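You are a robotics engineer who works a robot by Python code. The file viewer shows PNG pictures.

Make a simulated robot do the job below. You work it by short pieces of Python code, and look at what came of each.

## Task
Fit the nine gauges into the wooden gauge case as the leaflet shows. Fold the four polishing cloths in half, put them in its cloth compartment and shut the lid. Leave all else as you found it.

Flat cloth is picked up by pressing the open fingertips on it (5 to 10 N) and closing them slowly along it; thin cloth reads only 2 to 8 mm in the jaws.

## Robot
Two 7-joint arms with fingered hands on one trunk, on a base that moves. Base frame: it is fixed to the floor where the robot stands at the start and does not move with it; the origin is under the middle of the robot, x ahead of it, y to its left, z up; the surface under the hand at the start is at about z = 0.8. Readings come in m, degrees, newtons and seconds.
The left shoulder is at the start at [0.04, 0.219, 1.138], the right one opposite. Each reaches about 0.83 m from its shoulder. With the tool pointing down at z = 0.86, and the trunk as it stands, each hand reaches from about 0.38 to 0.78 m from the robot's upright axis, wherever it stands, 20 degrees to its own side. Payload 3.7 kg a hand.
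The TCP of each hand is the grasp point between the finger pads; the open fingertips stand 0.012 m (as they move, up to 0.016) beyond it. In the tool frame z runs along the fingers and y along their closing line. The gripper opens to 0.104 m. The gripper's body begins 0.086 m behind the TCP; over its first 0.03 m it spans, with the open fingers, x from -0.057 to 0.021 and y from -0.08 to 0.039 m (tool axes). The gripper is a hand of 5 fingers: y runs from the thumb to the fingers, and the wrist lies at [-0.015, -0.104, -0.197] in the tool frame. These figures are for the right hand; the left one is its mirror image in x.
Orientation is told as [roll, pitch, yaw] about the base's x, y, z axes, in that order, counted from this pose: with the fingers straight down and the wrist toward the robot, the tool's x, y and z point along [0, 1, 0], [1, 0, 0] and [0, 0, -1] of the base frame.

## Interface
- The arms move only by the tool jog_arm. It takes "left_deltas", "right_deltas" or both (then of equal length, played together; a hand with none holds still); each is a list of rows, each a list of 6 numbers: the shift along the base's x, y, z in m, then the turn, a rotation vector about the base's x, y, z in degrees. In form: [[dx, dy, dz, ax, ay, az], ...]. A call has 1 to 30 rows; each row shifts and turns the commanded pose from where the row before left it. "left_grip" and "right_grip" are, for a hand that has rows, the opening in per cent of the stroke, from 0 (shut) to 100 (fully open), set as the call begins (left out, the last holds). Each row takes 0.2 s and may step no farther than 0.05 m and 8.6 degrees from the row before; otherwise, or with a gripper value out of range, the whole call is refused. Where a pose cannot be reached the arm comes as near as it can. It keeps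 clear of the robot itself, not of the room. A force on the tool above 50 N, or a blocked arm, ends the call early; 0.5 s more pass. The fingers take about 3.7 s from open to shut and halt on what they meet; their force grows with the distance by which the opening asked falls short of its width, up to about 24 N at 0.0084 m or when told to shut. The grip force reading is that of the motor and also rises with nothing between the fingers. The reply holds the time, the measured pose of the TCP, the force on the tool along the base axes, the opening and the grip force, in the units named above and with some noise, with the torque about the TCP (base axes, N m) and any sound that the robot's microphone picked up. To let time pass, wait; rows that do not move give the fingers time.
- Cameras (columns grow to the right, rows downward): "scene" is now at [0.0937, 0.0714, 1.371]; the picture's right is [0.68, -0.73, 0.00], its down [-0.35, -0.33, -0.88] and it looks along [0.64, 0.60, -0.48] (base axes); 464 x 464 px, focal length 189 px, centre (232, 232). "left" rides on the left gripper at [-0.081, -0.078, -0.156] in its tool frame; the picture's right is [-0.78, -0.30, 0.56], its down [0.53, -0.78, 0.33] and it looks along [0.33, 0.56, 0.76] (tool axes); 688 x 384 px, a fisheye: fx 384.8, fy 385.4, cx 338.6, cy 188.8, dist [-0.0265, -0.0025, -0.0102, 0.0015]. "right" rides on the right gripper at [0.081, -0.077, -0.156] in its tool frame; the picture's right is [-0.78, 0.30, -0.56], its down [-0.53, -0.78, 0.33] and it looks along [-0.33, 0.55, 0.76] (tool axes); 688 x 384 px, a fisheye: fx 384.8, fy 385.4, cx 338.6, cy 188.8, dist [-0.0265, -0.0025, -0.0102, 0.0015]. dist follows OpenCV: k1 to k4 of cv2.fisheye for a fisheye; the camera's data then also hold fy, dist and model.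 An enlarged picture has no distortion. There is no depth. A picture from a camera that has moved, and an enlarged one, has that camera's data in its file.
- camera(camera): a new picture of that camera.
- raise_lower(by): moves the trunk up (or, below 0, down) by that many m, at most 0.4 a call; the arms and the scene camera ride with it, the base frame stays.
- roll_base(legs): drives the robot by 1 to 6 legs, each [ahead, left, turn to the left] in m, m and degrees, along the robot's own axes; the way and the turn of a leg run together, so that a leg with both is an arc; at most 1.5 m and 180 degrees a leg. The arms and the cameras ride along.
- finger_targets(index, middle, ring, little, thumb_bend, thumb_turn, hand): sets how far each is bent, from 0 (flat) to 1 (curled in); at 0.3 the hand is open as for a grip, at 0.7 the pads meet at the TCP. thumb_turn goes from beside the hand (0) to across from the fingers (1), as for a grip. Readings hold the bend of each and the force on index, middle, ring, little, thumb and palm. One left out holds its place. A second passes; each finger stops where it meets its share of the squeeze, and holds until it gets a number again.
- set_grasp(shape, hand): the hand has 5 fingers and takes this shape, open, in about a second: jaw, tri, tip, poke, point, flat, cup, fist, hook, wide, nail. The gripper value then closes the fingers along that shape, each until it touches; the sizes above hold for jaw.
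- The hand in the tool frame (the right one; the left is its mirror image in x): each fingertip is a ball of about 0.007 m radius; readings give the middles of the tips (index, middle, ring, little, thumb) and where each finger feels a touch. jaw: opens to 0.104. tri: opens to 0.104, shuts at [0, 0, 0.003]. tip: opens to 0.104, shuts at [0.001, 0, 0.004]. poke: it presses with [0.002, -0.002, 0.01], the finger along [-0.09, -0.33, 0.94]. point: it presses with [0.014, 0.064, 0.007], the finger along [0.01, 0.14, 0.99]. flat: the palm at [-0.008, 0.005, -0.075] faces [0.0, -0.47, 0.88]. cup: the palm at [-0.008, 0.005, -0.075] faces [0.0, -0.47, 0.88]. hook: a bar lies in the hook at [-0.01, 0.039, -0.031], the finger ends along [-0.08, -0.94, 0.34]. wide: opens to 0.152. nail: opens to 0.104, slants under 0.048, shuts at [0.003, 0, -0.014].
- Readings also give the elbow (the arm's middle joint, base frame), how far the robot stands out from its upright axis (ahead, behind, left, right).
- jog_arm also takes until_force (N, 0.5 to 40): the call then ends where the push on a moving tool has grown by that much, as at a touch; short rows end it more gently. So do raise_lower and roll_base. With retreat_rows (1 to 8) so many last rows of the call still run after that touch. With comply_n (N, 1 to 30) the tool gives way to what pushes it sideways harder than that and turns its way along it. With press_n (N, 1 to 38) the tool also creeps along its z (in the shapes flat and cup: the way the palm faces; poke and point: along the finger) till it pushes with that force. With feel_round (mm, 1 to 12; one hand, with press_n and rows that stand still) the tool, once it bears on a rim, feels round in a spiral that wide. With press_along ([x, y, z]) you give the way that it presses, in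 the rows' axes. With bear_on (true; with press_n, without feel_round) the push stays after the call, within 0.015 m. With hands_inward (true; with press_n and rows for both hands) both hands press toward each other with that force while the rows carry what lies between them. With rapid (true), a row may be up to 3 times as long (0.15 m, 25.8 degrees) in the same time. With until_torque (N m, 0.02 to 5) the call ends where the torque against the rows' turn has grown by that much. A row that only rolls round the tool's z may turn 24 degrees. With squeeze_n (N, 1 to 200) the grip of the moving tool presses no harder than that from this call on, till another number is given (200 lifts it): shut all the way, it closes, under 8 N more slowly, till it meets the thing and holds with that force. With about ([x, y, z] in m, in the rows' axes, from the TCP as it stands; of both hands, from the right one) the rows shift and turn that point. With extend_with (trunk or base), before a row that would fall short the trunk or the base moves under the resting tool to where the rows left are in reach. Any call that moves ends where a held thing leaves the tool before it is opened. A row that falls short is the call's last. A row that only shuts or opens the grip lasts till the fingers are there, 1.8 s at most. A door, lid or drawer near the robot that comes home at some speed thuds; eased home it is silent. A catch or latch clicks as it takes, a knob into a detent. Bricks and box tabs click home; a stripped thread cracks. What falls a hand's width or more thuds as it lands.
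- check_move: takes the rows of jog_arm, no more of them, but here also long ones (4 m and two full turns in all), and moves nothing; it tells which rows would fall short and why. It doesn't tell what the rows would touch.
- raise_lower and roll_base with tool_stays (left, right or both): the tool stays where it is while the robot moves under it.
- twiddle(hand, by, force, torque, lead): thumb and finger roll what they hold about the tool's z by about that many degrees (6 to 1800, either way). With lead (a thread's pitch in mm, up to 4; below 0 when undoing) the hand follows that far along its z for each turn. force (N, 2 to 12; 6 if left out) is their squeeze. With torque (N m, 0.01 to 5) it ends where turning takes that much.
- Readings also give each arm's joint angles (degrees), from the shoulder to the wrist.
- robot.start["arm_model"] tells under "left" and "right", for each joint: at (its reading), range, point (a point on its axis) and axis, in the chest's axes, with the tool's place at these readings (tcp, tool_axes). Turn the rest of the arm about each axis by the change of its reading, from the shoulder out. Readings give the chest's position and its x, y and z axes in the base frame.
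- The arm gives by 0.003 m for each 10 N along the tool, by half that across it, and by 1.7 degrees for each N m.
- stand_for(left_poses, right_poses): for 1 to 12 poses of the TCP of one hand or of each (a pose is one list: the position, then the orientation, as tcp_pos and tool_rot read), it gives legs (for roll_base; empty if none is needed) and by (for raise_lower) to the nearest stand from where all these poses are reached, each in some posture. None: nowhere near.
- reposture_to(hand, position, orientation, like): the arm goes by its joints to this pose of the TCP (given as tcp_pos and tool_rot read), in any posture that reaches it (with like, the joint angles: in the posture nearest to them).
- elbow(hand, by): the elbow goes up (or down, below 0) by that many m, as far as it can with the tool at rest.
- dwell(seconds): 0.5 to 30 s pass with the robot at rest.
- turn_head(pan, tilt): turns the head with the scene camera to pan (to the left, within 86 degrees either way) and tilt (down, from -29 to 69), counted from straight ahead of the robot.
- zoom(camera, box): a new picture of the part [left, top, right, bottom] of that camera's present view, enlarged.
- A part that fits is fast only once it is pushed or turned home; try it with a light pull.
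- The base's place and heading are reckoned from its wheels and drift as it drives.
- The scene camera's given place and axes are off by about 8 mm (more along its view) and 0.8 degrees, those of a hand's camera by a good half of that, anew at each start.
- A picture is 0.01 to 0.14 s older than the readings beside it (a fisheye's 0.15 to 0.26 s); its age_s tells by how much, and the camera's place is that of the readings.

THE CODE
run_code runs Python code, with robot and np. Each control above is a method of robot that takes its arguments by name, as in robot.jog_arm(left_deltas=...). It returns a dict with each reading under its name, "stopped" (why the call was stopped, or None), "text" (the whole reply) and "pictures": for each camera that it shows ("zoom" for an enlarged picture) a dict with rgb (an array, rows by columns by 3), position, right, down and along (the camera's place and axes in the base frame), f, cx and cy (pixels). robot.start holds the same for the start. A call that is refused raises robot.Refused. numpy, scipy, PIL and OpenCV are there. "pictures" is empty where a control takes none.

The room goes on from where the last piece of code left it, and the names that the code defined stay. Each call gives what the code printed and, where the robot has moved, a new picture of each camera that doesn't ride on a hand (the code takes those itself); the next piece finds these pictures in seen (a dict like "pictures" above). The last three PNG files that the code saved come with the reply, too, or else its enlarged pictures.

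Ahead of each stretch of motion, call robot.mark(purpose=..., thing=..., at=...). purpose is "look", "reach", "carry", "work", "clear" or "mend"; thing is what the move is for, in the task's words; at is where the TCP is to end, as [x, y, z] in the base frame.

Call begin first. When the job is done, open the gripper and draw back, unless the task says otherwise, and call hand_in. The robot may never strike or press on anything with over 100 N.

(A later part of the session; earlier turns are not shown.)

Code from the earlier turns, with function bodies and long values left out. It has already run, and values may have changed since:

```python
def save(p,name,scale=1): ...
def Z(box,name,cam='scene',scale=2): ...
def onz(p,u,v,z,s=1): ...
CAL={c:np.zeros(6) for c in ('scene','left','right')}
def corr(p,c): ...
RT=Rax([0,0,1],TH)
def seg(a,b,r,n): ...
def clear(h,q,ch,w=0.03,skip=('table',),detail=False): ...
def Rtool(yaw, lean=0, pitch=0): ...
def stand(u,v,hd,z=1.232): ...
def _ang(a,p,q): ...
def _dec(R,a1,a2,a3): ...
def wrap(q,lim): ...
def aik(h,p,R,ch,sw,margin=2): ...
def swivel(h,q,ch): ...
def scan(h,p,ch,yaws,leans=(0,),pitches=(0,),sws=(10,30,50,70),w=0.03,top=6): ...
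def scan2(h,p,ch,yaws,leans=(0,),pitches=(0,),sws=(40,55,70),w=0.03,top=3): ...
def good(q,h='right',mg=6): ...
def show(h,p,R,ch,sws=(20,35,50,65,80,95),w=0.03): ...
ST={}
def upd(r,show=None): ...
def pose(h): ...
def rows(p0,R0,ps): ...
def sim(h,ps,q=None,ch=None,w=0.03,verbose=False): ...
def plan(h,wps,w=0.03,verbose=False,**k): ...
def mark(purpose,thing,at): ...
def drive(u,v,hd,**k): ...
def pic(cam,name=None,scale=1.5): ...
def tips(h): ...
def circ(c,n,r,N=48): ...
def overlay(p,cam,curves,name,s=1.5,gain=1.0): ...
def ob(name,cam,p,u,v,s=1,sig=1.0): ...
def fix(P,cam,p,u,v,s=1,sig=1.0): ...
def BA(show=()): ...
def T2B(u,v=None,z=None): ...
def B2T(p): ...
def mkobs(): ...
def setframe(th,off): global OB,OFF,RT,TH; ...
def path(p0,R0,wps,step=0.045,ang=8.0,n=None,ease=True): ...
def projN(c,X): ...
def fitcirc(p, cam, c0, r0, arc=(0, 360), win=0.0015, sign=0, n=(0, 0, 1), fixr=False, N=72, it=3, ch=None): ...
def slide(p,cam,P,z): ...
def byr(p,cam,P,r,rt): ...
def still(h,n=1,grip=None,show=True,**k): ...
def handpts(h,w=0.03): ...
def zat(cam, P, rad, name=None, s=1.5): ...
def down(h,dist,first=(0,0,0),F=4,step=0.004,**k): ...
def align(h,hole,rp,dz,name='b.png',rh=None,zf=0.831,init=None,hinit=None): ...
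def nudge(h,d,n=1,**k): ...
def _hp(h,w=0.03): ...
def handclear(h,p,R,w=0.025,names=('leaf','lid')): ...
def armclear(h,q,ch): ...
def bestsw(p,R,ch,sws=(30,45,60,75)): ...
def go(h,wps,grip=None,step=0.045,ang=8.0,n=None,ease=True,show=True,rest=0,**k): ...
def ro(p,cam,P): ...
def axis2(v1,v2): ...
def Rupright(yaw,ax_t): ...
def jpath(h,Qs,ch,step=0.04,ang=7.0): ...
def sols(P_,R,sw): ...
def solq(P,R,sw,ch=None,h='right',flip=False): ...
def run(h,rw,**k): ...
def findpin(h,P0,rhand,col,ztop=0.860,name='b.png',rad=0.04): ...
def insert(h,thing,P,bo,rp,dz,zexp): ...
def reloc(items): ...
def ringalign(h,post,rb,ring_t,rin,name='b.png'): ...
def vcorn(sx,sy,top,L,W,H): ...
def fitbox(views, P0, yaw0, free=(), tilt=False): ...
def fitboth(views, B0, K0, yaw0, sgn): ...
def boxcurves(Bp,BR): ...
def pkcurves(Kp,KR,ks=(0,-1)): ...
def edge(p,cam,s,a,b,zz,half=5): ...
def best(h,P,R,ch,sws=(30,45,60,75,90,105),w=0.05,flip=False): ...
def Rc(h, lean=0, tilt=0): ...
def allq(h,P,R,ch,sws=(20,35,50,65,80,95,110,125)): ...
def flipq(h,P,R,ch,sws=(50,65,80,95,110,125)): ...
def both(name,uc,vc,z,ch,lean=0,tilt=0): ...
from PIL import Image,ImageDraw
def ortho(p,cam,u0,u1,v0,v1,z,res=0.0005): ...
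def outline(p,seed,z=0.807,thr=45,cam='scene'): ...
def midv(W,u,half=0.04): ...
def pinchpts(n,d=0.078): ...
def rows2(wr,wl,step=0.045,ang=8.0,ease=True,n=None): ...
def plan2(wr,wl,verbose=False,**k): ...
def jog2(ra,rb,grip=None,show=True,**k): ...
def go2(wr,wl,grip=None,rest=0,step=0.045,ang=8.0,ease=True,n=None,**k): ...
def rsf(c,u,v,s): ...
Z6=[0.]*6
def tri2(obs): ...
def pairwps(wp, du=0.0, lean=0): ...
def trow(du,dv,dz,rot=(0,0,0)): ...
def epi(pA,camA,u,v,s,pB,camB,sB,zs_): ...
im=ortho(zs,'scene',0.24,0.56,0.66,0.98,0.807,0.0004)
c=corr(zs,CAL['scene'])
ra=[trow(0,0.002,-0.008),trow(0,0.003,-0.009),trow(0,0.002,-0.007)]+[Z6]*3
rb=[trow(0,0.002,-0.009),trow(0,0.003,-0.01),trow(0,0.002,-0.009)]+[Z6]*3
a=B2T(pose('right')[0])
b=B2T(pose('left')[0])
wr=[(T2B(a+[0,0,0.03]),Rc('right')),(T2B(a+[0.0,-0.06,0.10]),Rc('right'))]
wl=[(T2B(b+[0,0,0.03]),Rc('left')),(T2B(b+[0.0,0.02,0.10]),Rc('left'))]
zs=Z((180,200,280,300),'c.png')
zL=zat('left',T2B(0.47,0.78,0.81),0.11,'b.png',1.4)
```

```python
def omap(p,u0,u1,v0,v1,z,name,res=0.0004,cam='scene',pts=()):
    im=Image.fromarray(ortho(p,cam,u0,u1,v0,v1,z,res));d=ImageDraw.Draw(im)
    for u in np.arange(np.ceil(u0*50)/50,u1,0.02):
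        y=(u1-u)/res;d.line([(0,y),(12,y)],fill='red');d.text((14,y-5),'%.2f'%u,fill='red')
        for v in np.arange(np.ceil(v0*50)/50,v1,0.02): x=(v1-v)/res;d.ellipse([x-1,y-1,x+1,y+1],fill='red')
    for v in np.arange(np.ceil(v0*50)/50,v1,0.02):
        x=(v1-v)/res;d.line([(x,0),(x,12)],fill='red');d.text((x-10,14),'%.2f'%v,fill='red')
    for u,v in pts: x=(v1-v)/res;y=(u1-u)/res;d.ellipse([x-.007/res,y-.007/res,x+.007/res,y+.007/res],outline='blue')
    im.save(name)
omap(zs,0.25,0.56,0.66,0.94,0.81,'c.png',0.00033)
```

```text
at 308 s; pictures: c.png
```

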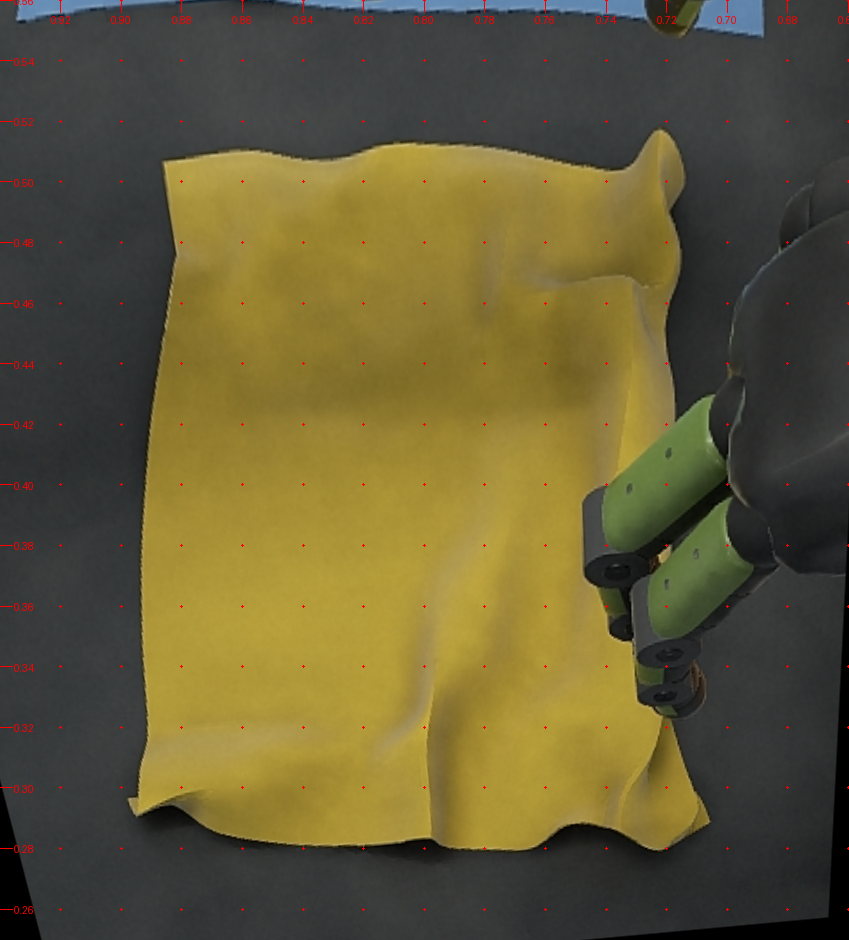

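```python
def press_close(F=6.5,rowsn=11):
    for i in range(3):
        r=jog2([Z6]*(4 if i==0 else 2),[Z6]*(4 if i==0 else 2),press_n=F,show=False)
        if min(ST['left_wrist_force'][2]-1,ST['right_wrist_force'][2])>F-3: break
    upd(r,'rl');print(RT.T@np.array(ST['right_torque']),RT.T@np.array(ST['left_torque']),r.get('right_touch'),r.get('left_touch'))
    r=jog2([Z6]*rowsn,[Z6]*rowsn,grip=0,press_n=F)
    print(np.array(ST['right_fingertips'])[[0,1,4]].tolist(),np.array(ST['left_fingertips'])[[0,1,4]].tolist()); return r
mark('mend','yellow polishing cloth: pinch both ends of its middle line',T2B(0.301,0.771,0.815))
wr=[(T2B(0.300,0.755,0.87),Rc('right')),(T2B(0.301,0.771,0.84),Rc('right')),(T2B(0.301,0.771,0.819),Rc('right'))]
wl=[(T2B(0.486,0.765,0.87),Rc('left')),(T2B(0.488,0.763,0.84),Rc('left')),(T2B(0.488,0.763,0.818),Rc('left'))]
go2(wr,wl,grip=55,step=0.025)
zs=Z((180,200,280,300),'c.png');zL=zat('left',pose('left')[0],0.08,'b.png',1.2);zR=zat('right',pose('right')[0],0.08,'a.png',1.2)
```

```text
right T [0.3017 0.772  0.8183] rot [0.0, -0.1, 99.8] F [0.0, -0.3, 0.4] w 0.0564 gf 0.1 ff [0.0, 0.1, 0.1, 0.1, 0.0, 0.1] q [81.8, 15.4, -101.0, 111.0, 87.3, -44.5, -16.0] sw 88
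left T [0.4874 0.7629 0.8173] rot [0.1, -0.1, -80.2] F [-0.1, -0.3, 1.8] w 0.0564 gf 0.0 ff [0.1, 0.0, 0.0, 0.1, 0.0, 0.0] q [40.3, 41.1, -39.0, 102.0, 76.0, -75.7, -31.8] sw 125
>> None ["left joints allow a turn about the tool's z of: [160.0, -100.0]", "right joints allow a turn about the tool's z of: [160.0, -170.0]"]
at 310 s; pictures: scene, c.png, b.png, a.png
```

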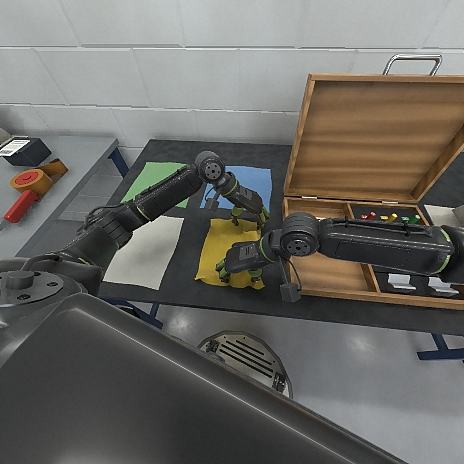

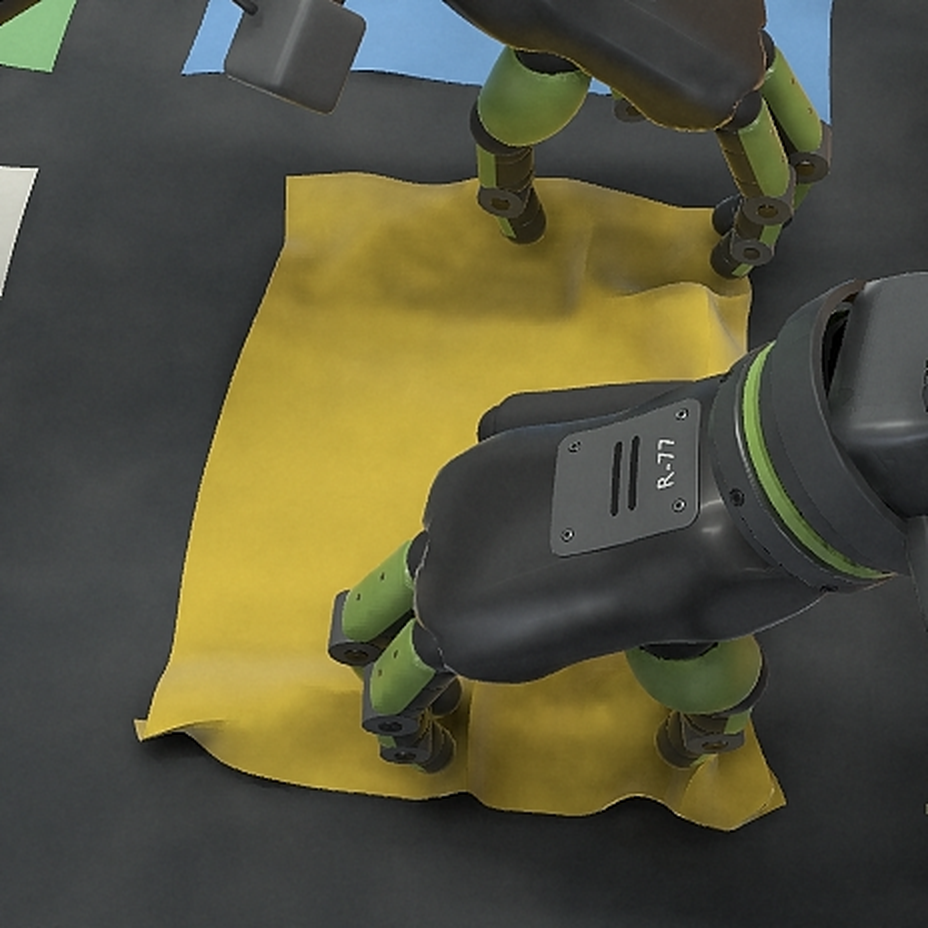

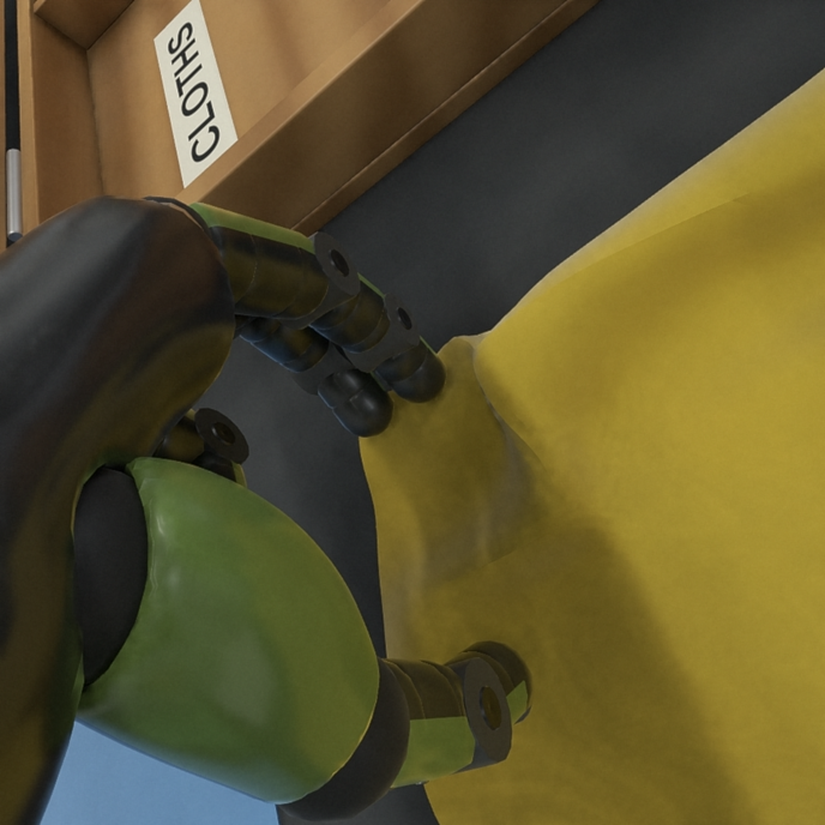

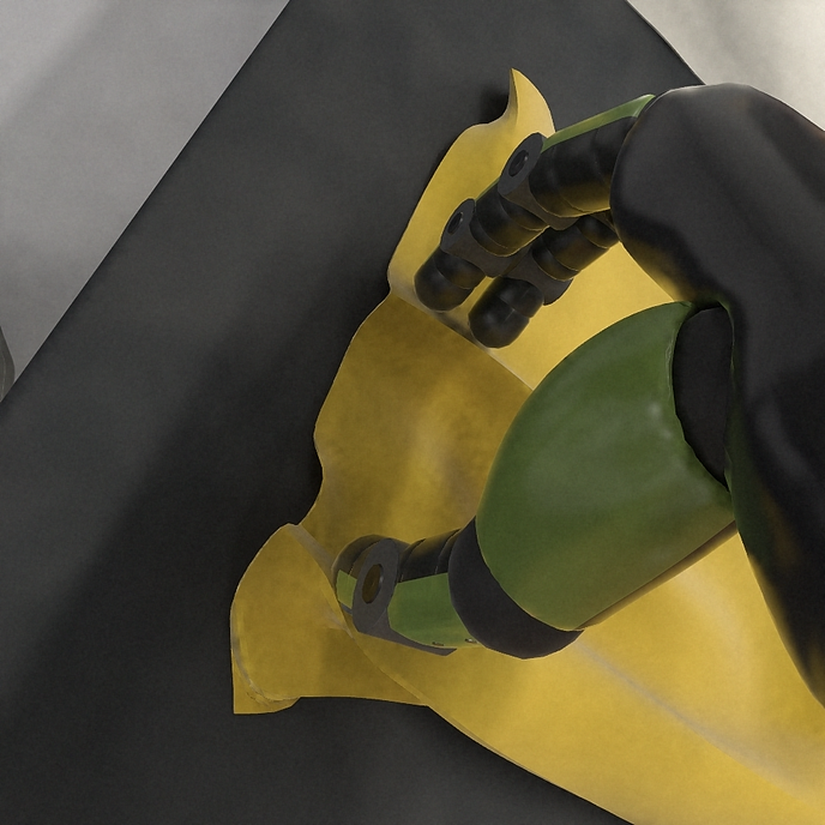

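```python
r=press_close()
zL=zat('left',pose('left')[0],0.08,'b.png',1.2);zR=zat('right',pose('right')[0],0.08,'a.png',1.2);zs=Z((180,200,280,300),'c.png')
```

```text
>> None ["left joints allow a turn about the tool's z of: [160.0, -100.0]", "right joints allow a turn about the tool's z of: [160.0, -170.0]"]
>> None ["left joints allow a turn about the tool's z of: [160.0, -100.0]", "right joints allow a turn about the tool's z of: [160.0, -170.0]"]
>> None ["left joints allow a turn about the tool's z of: [160.0, -100.0]", "right joints allow a turn about the tool's z of: [160.0, -170.0]"]
right T [0.3013 0.7712 0.813 ] rot [-0.1, 0.3, 99.8] F [-0.5, -0.7, 6.0] w 0.0564 gf 4.4 ff [0.0, 0.1, 0.0, 0.0, 0.0, 0.0] q [81.3, 15.2, -101.5, 110.5, 86.6, -44.4, -16.1] sw 88
left T [0.4871 0.7626 0.8108] rot [0.2, -0.4, -80.2] F [-0.7, -0.5, 5.9] w 0.0564 gf 0.1 ff [0.1, 0.0, 0.1, 0.0, 0.0, 0.0] q [39.5, 41.1, -39.1, 101.5, 75.7, -74.7, -32.7] sw 125
>> None ["left joints allow a turn about the tool's z of: [160.0, -100.0]", "right joints allow a turn about the tool's z of: [160.0, -170.0]"]
[-0.1974 -0.027  -0.02  ] [ 0.1163 -0.091   0.06  ] None None
right T [0.3028 0.7724 0.8142] rot [-0.2, -0.4, 99.7] F [1.2, 2.2, 8.2] w 0.0053 gf 20.3 ff [0.1, 0.0, 0.0, 0.0, 0.0, 0.0] q [81.0, 15.5, -101.1, 110.5, 86.8, -44.0, -16.5] sw 89
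left T [0.4877 0.7619 0.8104] rot [0.2, -0.5, -80.2] F [-0.3, -1.5, 6.9] w 0.0135 gf 0.0 ff [0.0, 0.0, 0.0, 0.1, 0.0, 0.0] q [39.5, 40.9, -39.2, 101.4, 75.6, -74.6, -32.7] sw 125
>> None ["left joints allow a turn about the tool's z of: [160.0, -100.0]", "right joints allow a turn about the tool's z of: [160.0, -170.0]"]
[[0.0096, 0.011, 0.0048], [-0.008, 0.0076, 0.0023], [0.0038, -0.0064, 0.0009]] [[-0.0082, 0.0163, 0.0043], [0.0084, 0.0293, 0.0043], [0.0006, -0.0033, 0.0028]]
at 317 s; pictures: scene, b.png, a.png, c.png
```

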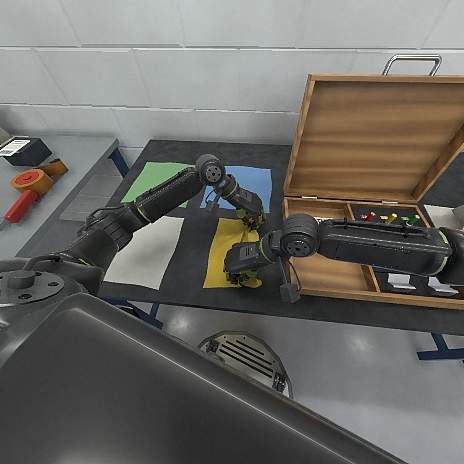

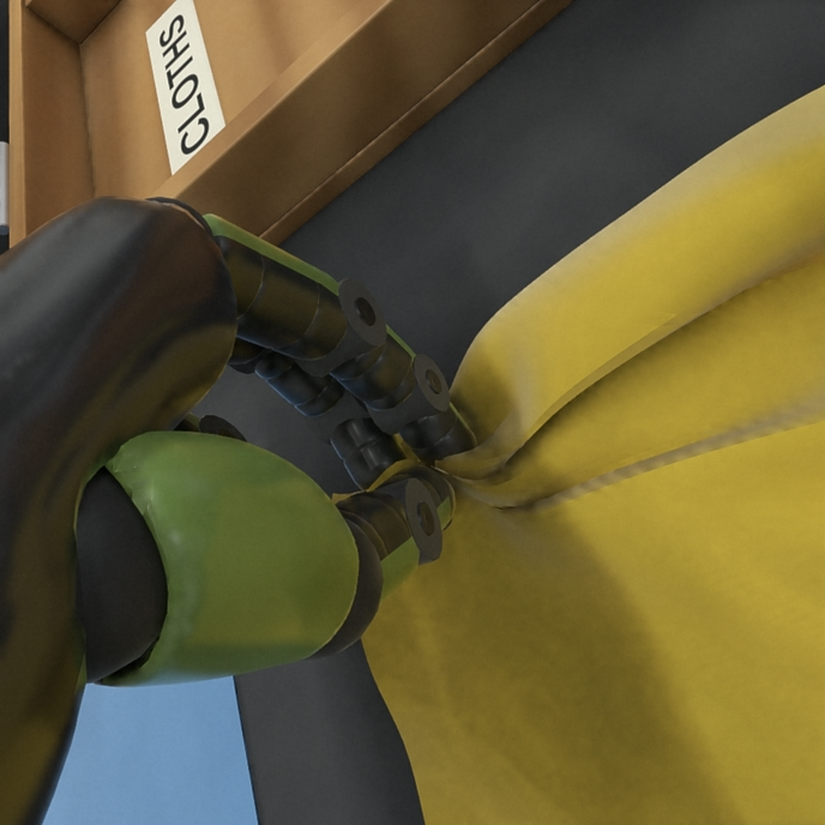

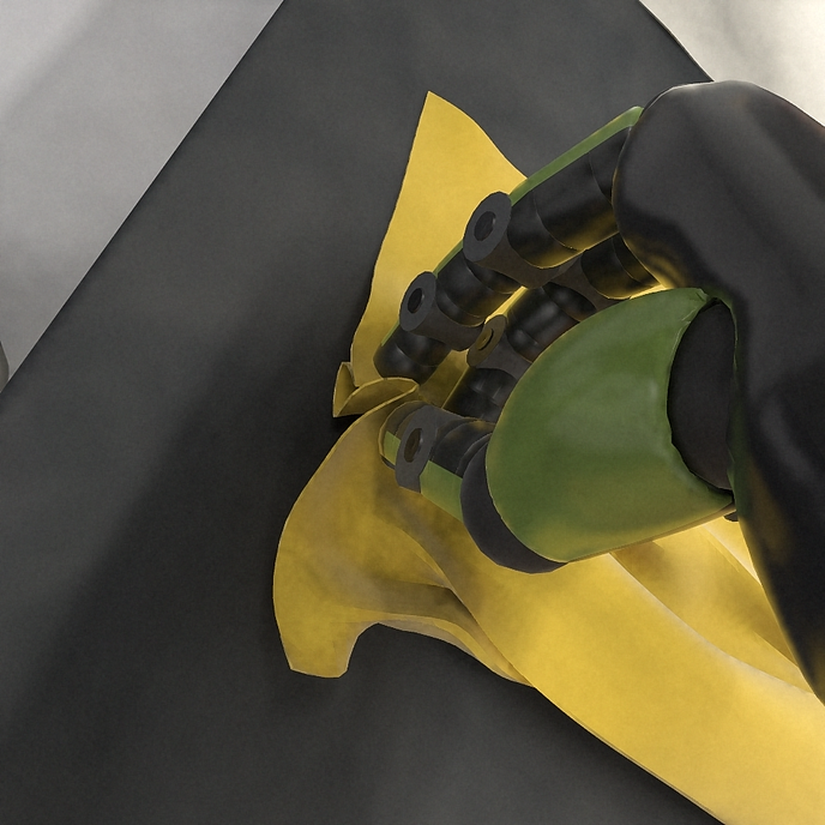

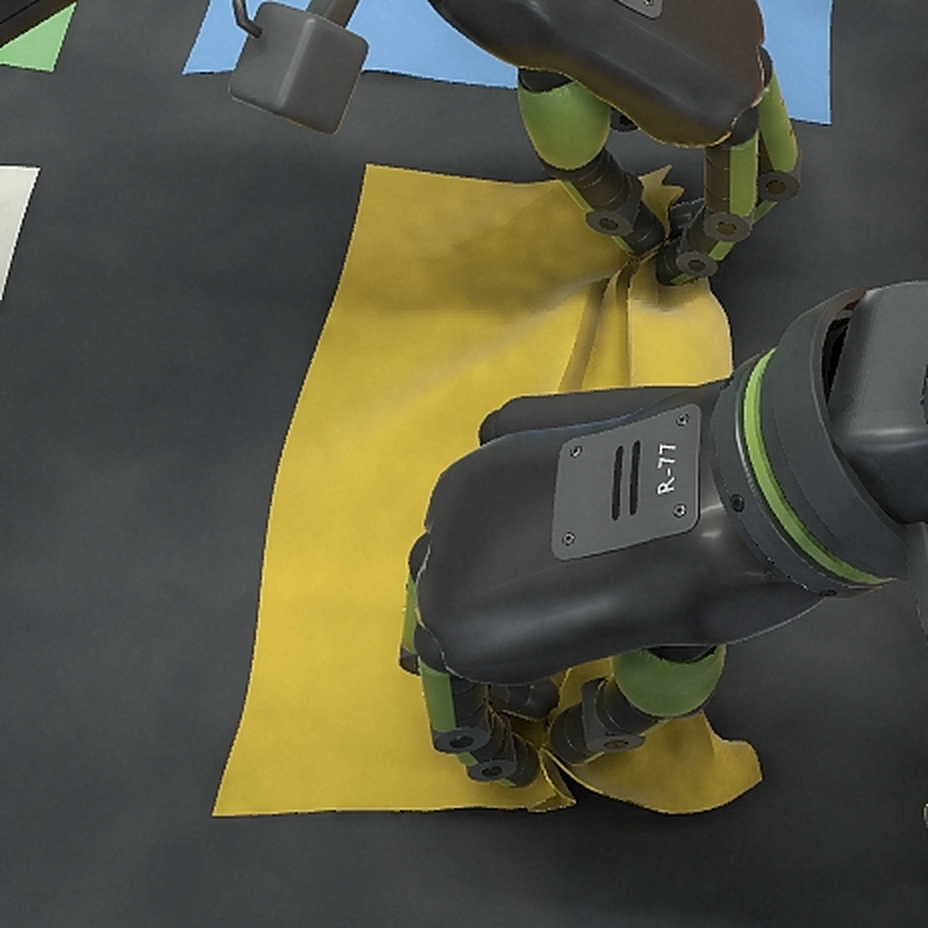

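```python
c=corr(zs,CAL['scene']);print(B2T(onz(c,367,165,0.807,2)),B2T(onz(c,213,815,0.807,2)))
r=jog2([trow(0,0,0.0012)]+[Z6]*3,[trow(0,0,0.0012)]+[Z6]*3,grip=0)
print(np.array(ST['left_fingertips'])[[0,1,4]].tolist())
zL=zat('left',pose('left')[0],0.06,'b.png',1.2);zs=Z((225,205,275,255),'c.png')
```

```text
[0.5164 0.8583 0.807 ] [0.2708 0.8702 0.807 ]
right T [0.3016 0.772  0.815 ] rot [-0.2, -0.2, 99.7] F [0.4, -0.5, 6.8] w 0.004 gf 20.0 ff [0.0, 0.1, 0.0, 0.0, 0.0, 0.0] q [81.1, 15.5, -101.1, 110.6, 86.8, -44.2, -16.3] sw 89
left T [0.4869 0.7631 0.8109] rot [0.1, -0.2, -80.2] F [-1.4, 0.2, 6.3] w 0.0069 gf 24.5 ff [0.0, 0.0, 0.1, 0.1, 0.0, 0.0] q [39.5, 41.1, -39.2, 101.5, 75.7, -74.9, -32.6] sw 125
>> None ["left joints allow a turn about the tool's z of: [160.0, -100.0]", "right joints allow a turn about the tool's z of: [160.0, -170.0]"]
[[-0.0077, 0.0165, 0.0045], [0.0094, 0.0202, 0.0025], [0.0012, 0.0069, 0.0003]]
at 318 s; pictures: scene, b.png, c.png
```

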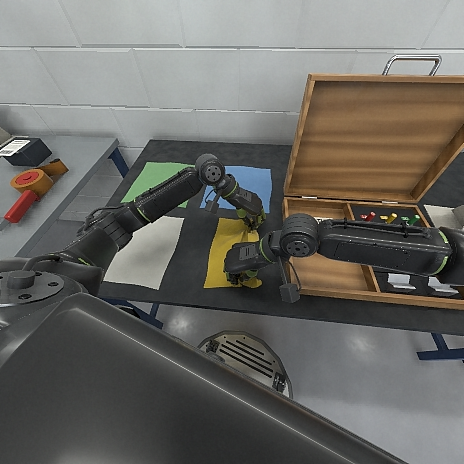

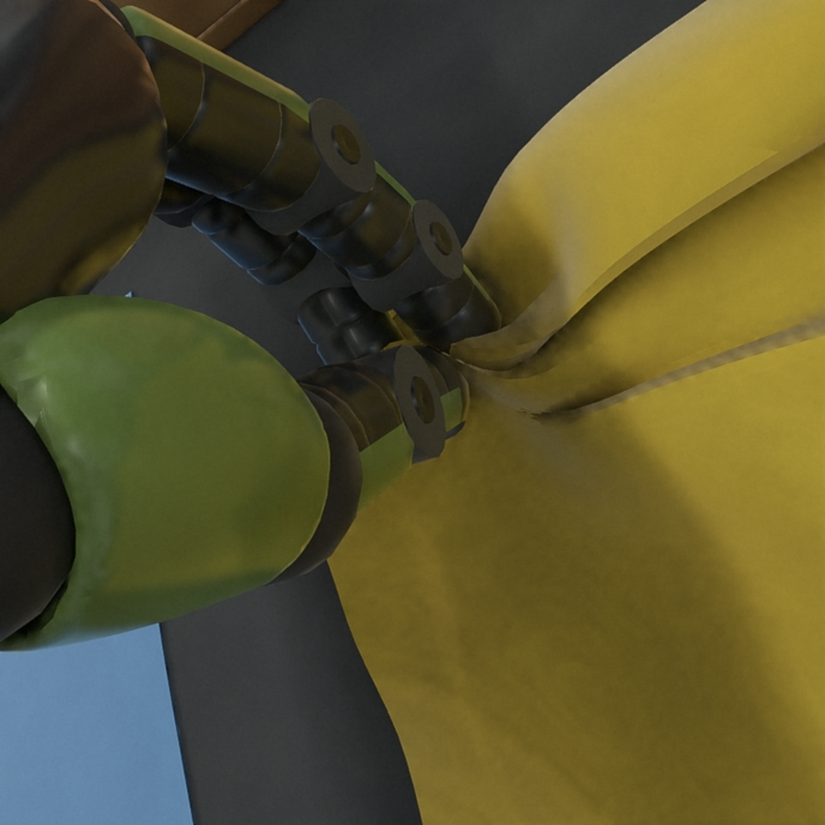

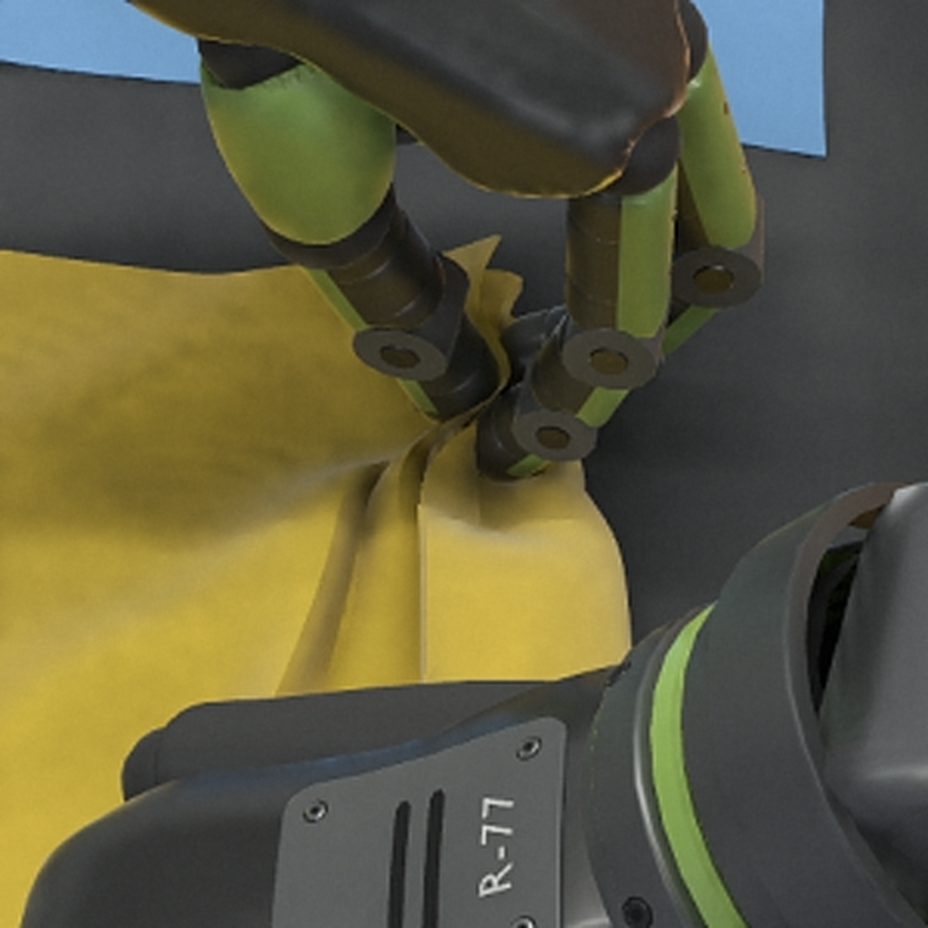

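```python
Pr_,Rr_=pose('right')
mark('mend','yellow polishing cloth: lift by its middle line so that it folds in half',Pr_+[0,0,0.16])
dz=[0.006,0.012,0.018,0.022,0.025,0.025,0.022,0.018,0.012]
ra=[trow(x*0.2,0,x) for x in dz]+[Z6]*2
r=jog2(ra,ra)
pR=pic('right','a.png',1.5);pL=pic('left','b.png',1.5);zs=Z((160,160,310,310),'c.png')
```

```text
right T [0.3326 0.771  0.9728] rot [0.0, 0.0, 99.8] F [0.1, -0.3, -0.1] w 0.0023 gf 20.4 ff [0.0, 0.0, 0.0, 0.0, 0.1, 0.0] q [95.2, 14.5, -85.0, 106.3, 107.9, -59.1, -19.2] sw 90
left T [0.5194 0.7625 0.9699] rot [0.3, -0.1, -80.3] F [-0.5, -0.6, 1.5] w 0.0069 gf 24.3 ff [0.0, 0.1, 0.0, 0.0, 0.0, 0.0] q [61.1, 37.9, -35.5, 96.5, 85.0, -92.4, -25.4] sw 131
>> None ["left joints allow a turn about the tool's z of: [140.0, -210.0]", "right joints allow a turn about the tool's z of: [170.0, -140.0]"]
at 322 s; pictures: scene, a.png, b.png, c.png
```

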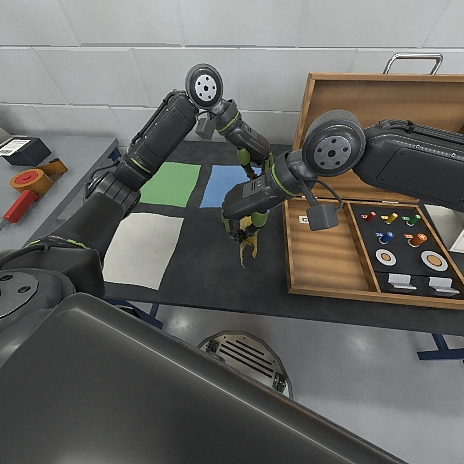

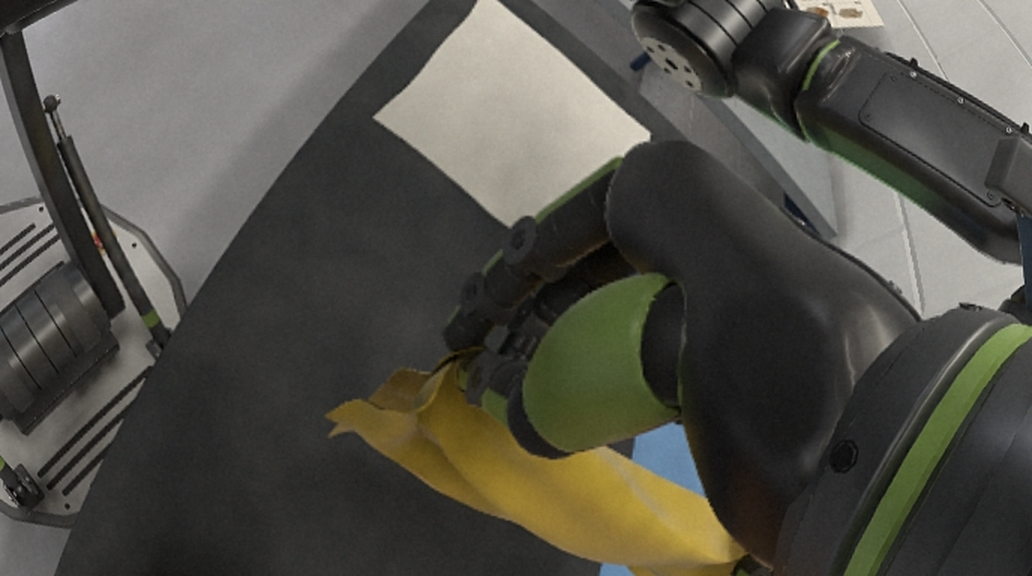

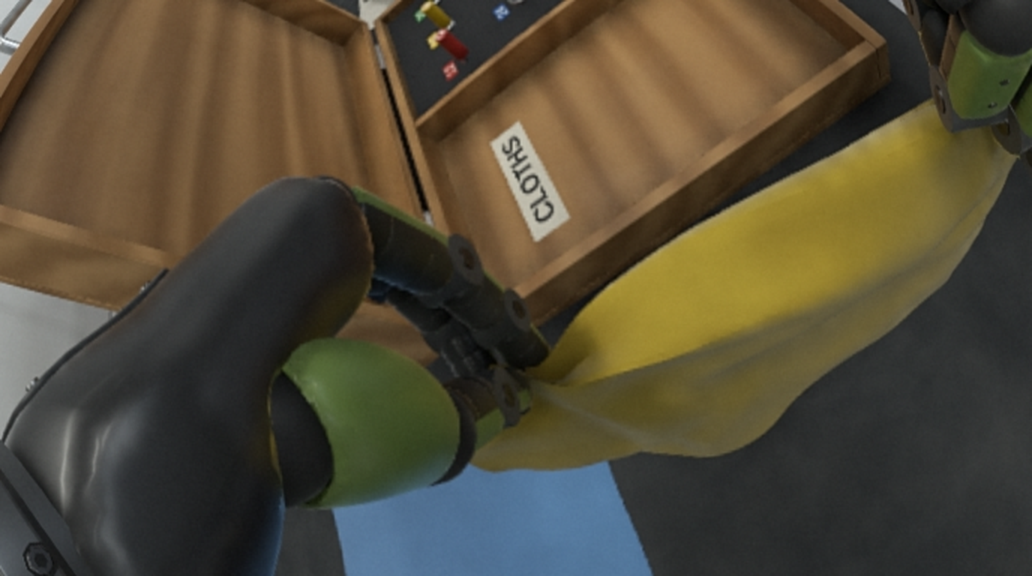

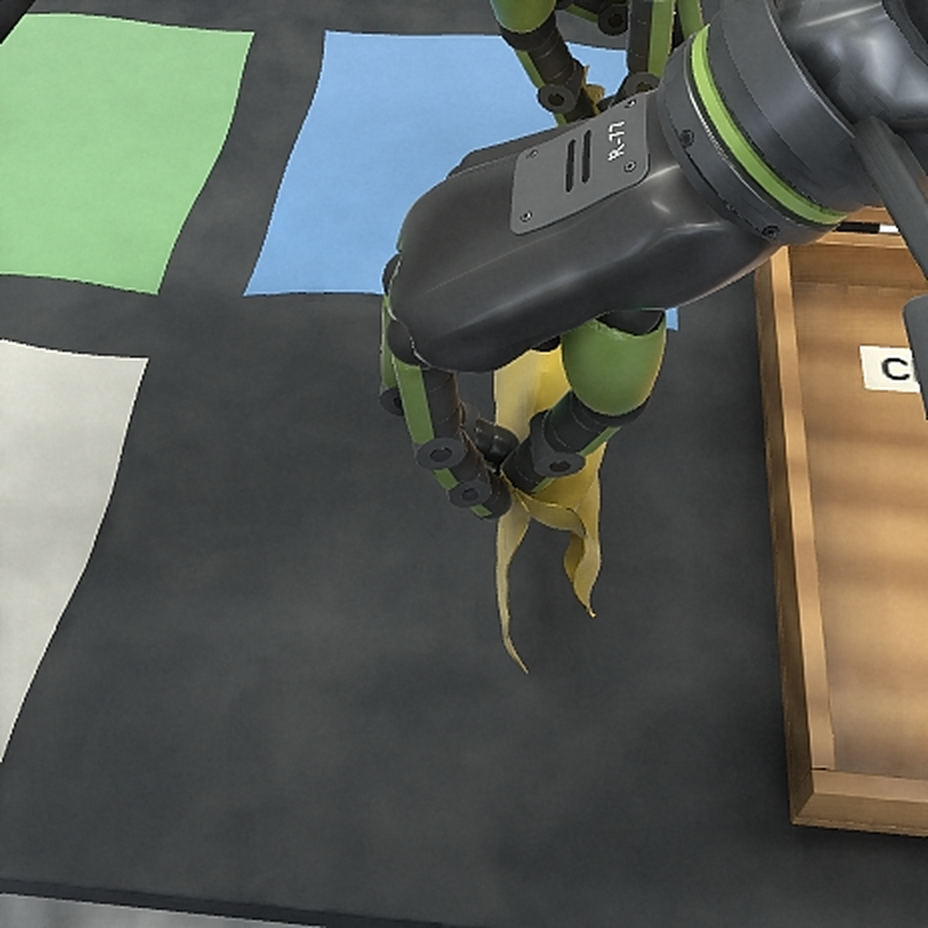

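```python
zR=robot.zoom(camera='right',box=[330,204,510,384])['pictures']['zoom'];save(zR,'a.png',1.5)
zL=robot.zoom(camera='left',box=[280,170,440,330])['pictures']['zoom'];save(zL,'b.png',1.5)
print('L corner',tri2([(zs,'scene',527,672,2),(pR,'right',325,416,1.5)]),'R corner',tri2([(zs,'scene',594,617,2),(pR,'right',328,436,1.5)]))
z3=Z((235,150,285,200),'c.png')
```

```text
L corner (array([0.317 , 0.7611, 0.8505]), np.float64(0.2)) R corner (array([0.3093, 0.7381, 0.9168]), np.float64(4.5))
at 322 s; pictures: a.png, b.png, c.png
```

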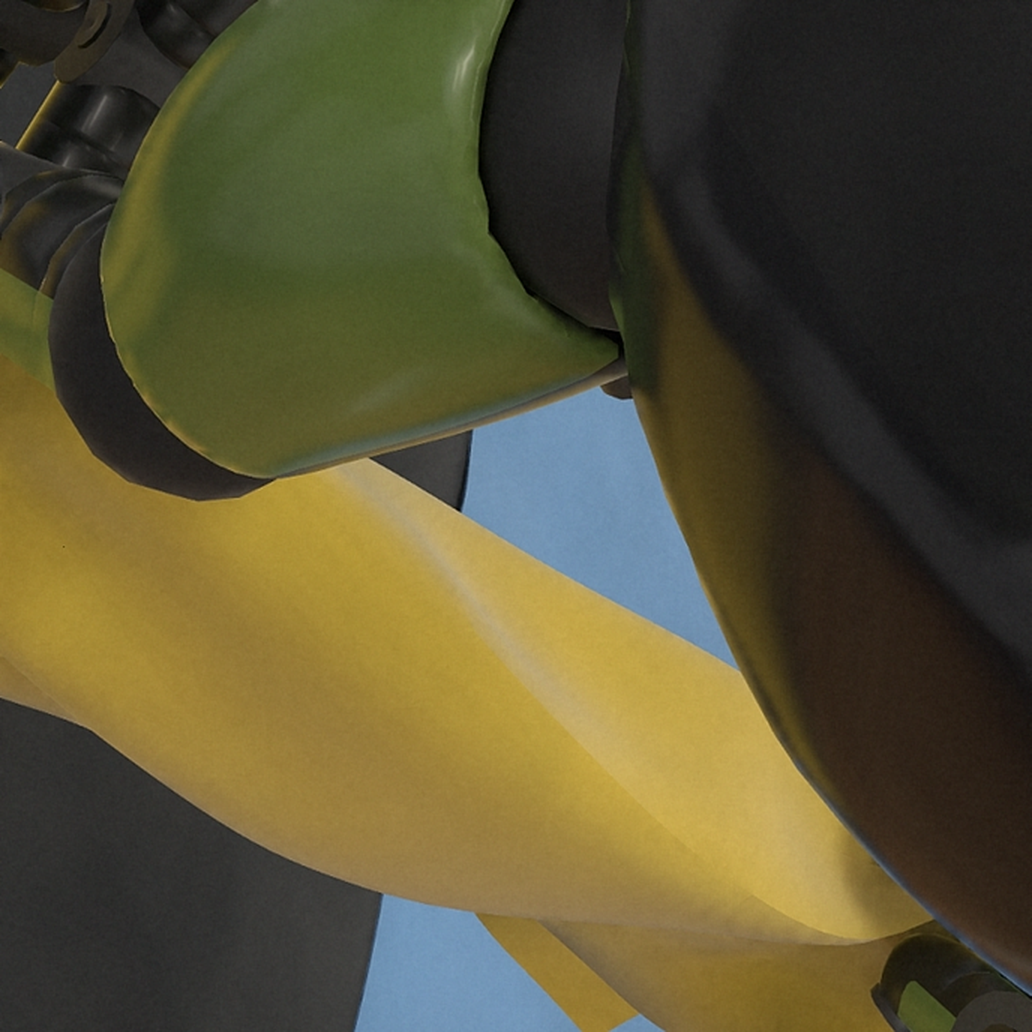

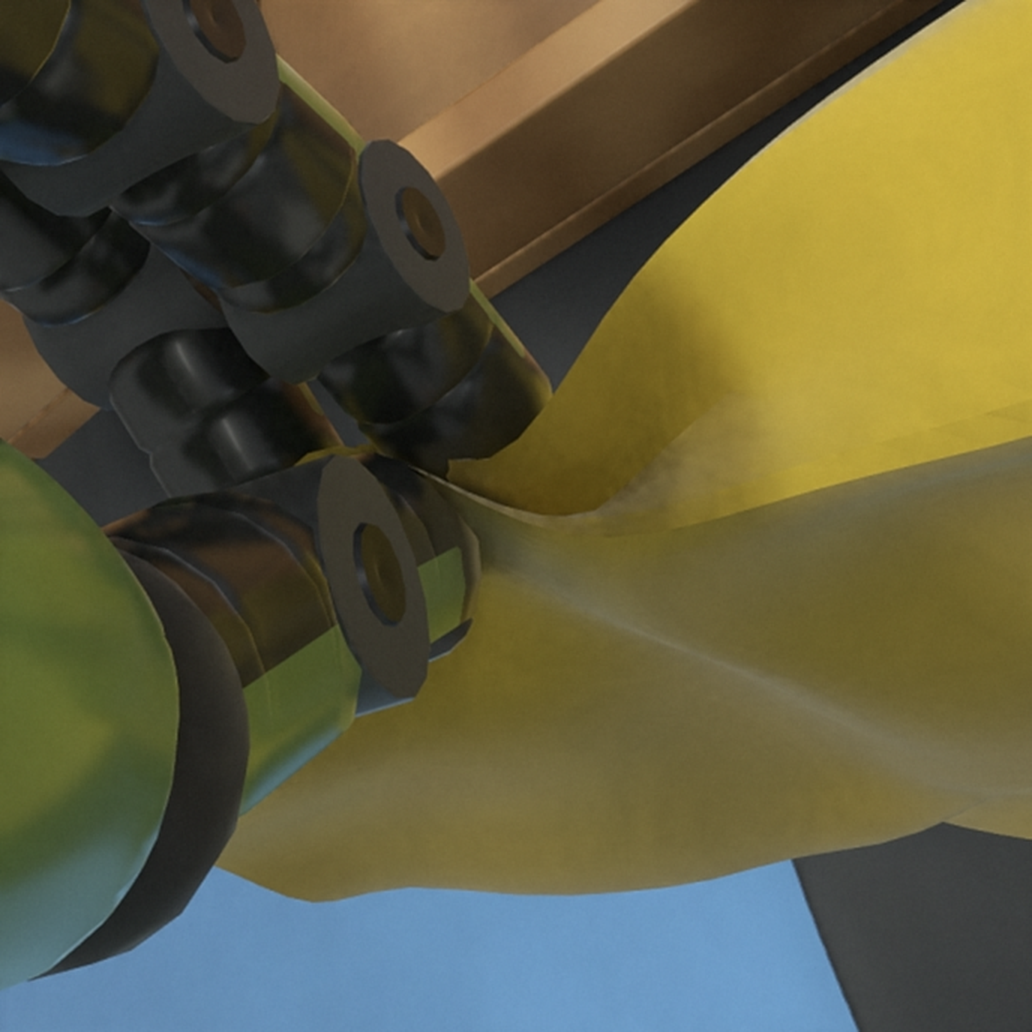

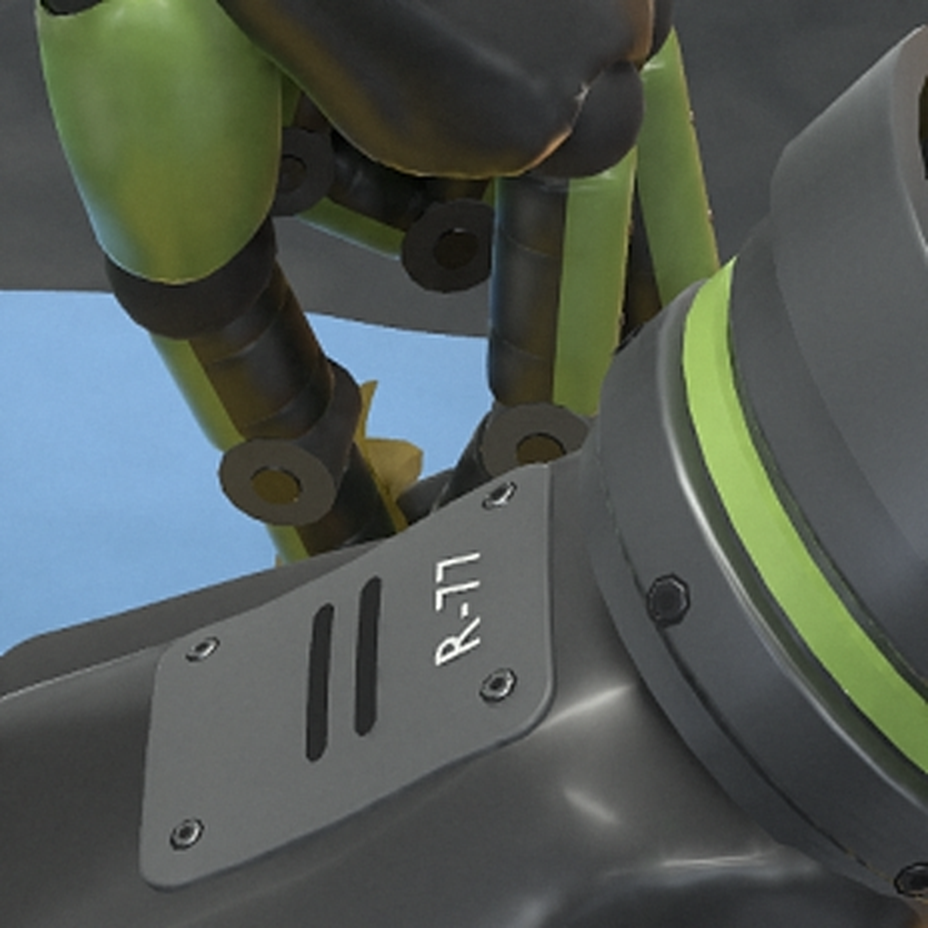

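```python
wr,wl=pairwps([(0.425,0.85,0.972,0),(0.42,0.93,0.965,0)],0.0);plan2(wr,wl,step=0.035)
go2(wr,wl,step=0.035,rest=2)
zs=Z((110,150,250,290),'c.png');pR=pic('right','a.png',1.5);pL=pic('left','b.png',1.5)
```

```text
sim worst (np.float64(0.259), 'lid/arm', 0) err 0.0 end q [ 98. -14. -88.  87. 103. -54.  -9.] sw 85 rows 6
sim worst (np.float64(0.112), 'lid/hand', 0) err 0.0 end q [ 46.  61. -21.  99. 100. -94. -42.] sw 124 rows 6
every row is in reach
left fingertips at the last pose, as now bent (base frame): [[0.368, 1.003, 0.959], [0.386, 1.002, 0.961], [0.397, 1.028, 1.029], [0.409, 1.032, 1.033], [0.376, 1.014, 0.963]]
right fingertips at the last pose, as now bent (base frame): [[0.178, 1.001, 0.962], [0.198, 1.003, 0.964], [0.214, 0.997, 1.031], [0.226, 0.998, 1.036], [0.188, 0.993, 0.965]]
right T [0.3268 0.9342 0.9657] rot [0.0, 0.0, 99.8] F [0.0, 0.0, -0.2] w 0.0023 gf 20.3 ff [0.1, 0.0, 0.0, 0.1, 0.1, 0.0] q [98.1, -13.3, -88.1, 88.0, 103.1, -53.5, -9.0] sw 85
left T [0.5137 0.9259 0.9625] rot [-0.2, -0.1, -80.4] F [-0.1, -0.7, 1.3] w 0.0069 gf 24.0 ff [0.0, 0.0, 0.0, 0.0, 0.0, 0.0] q [46.7, 60.5, -21.5, 99.3, 100.0, -94.1, -41.2] sw 124
>> None ["left joints allow a turn about the tool's z of: [140.0, -210.0]", "right joints allow a turn about the tool's z of: [60.0, -40.0]"]
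at 326 s; pictures: scene, c.png, a.png, b.png
```

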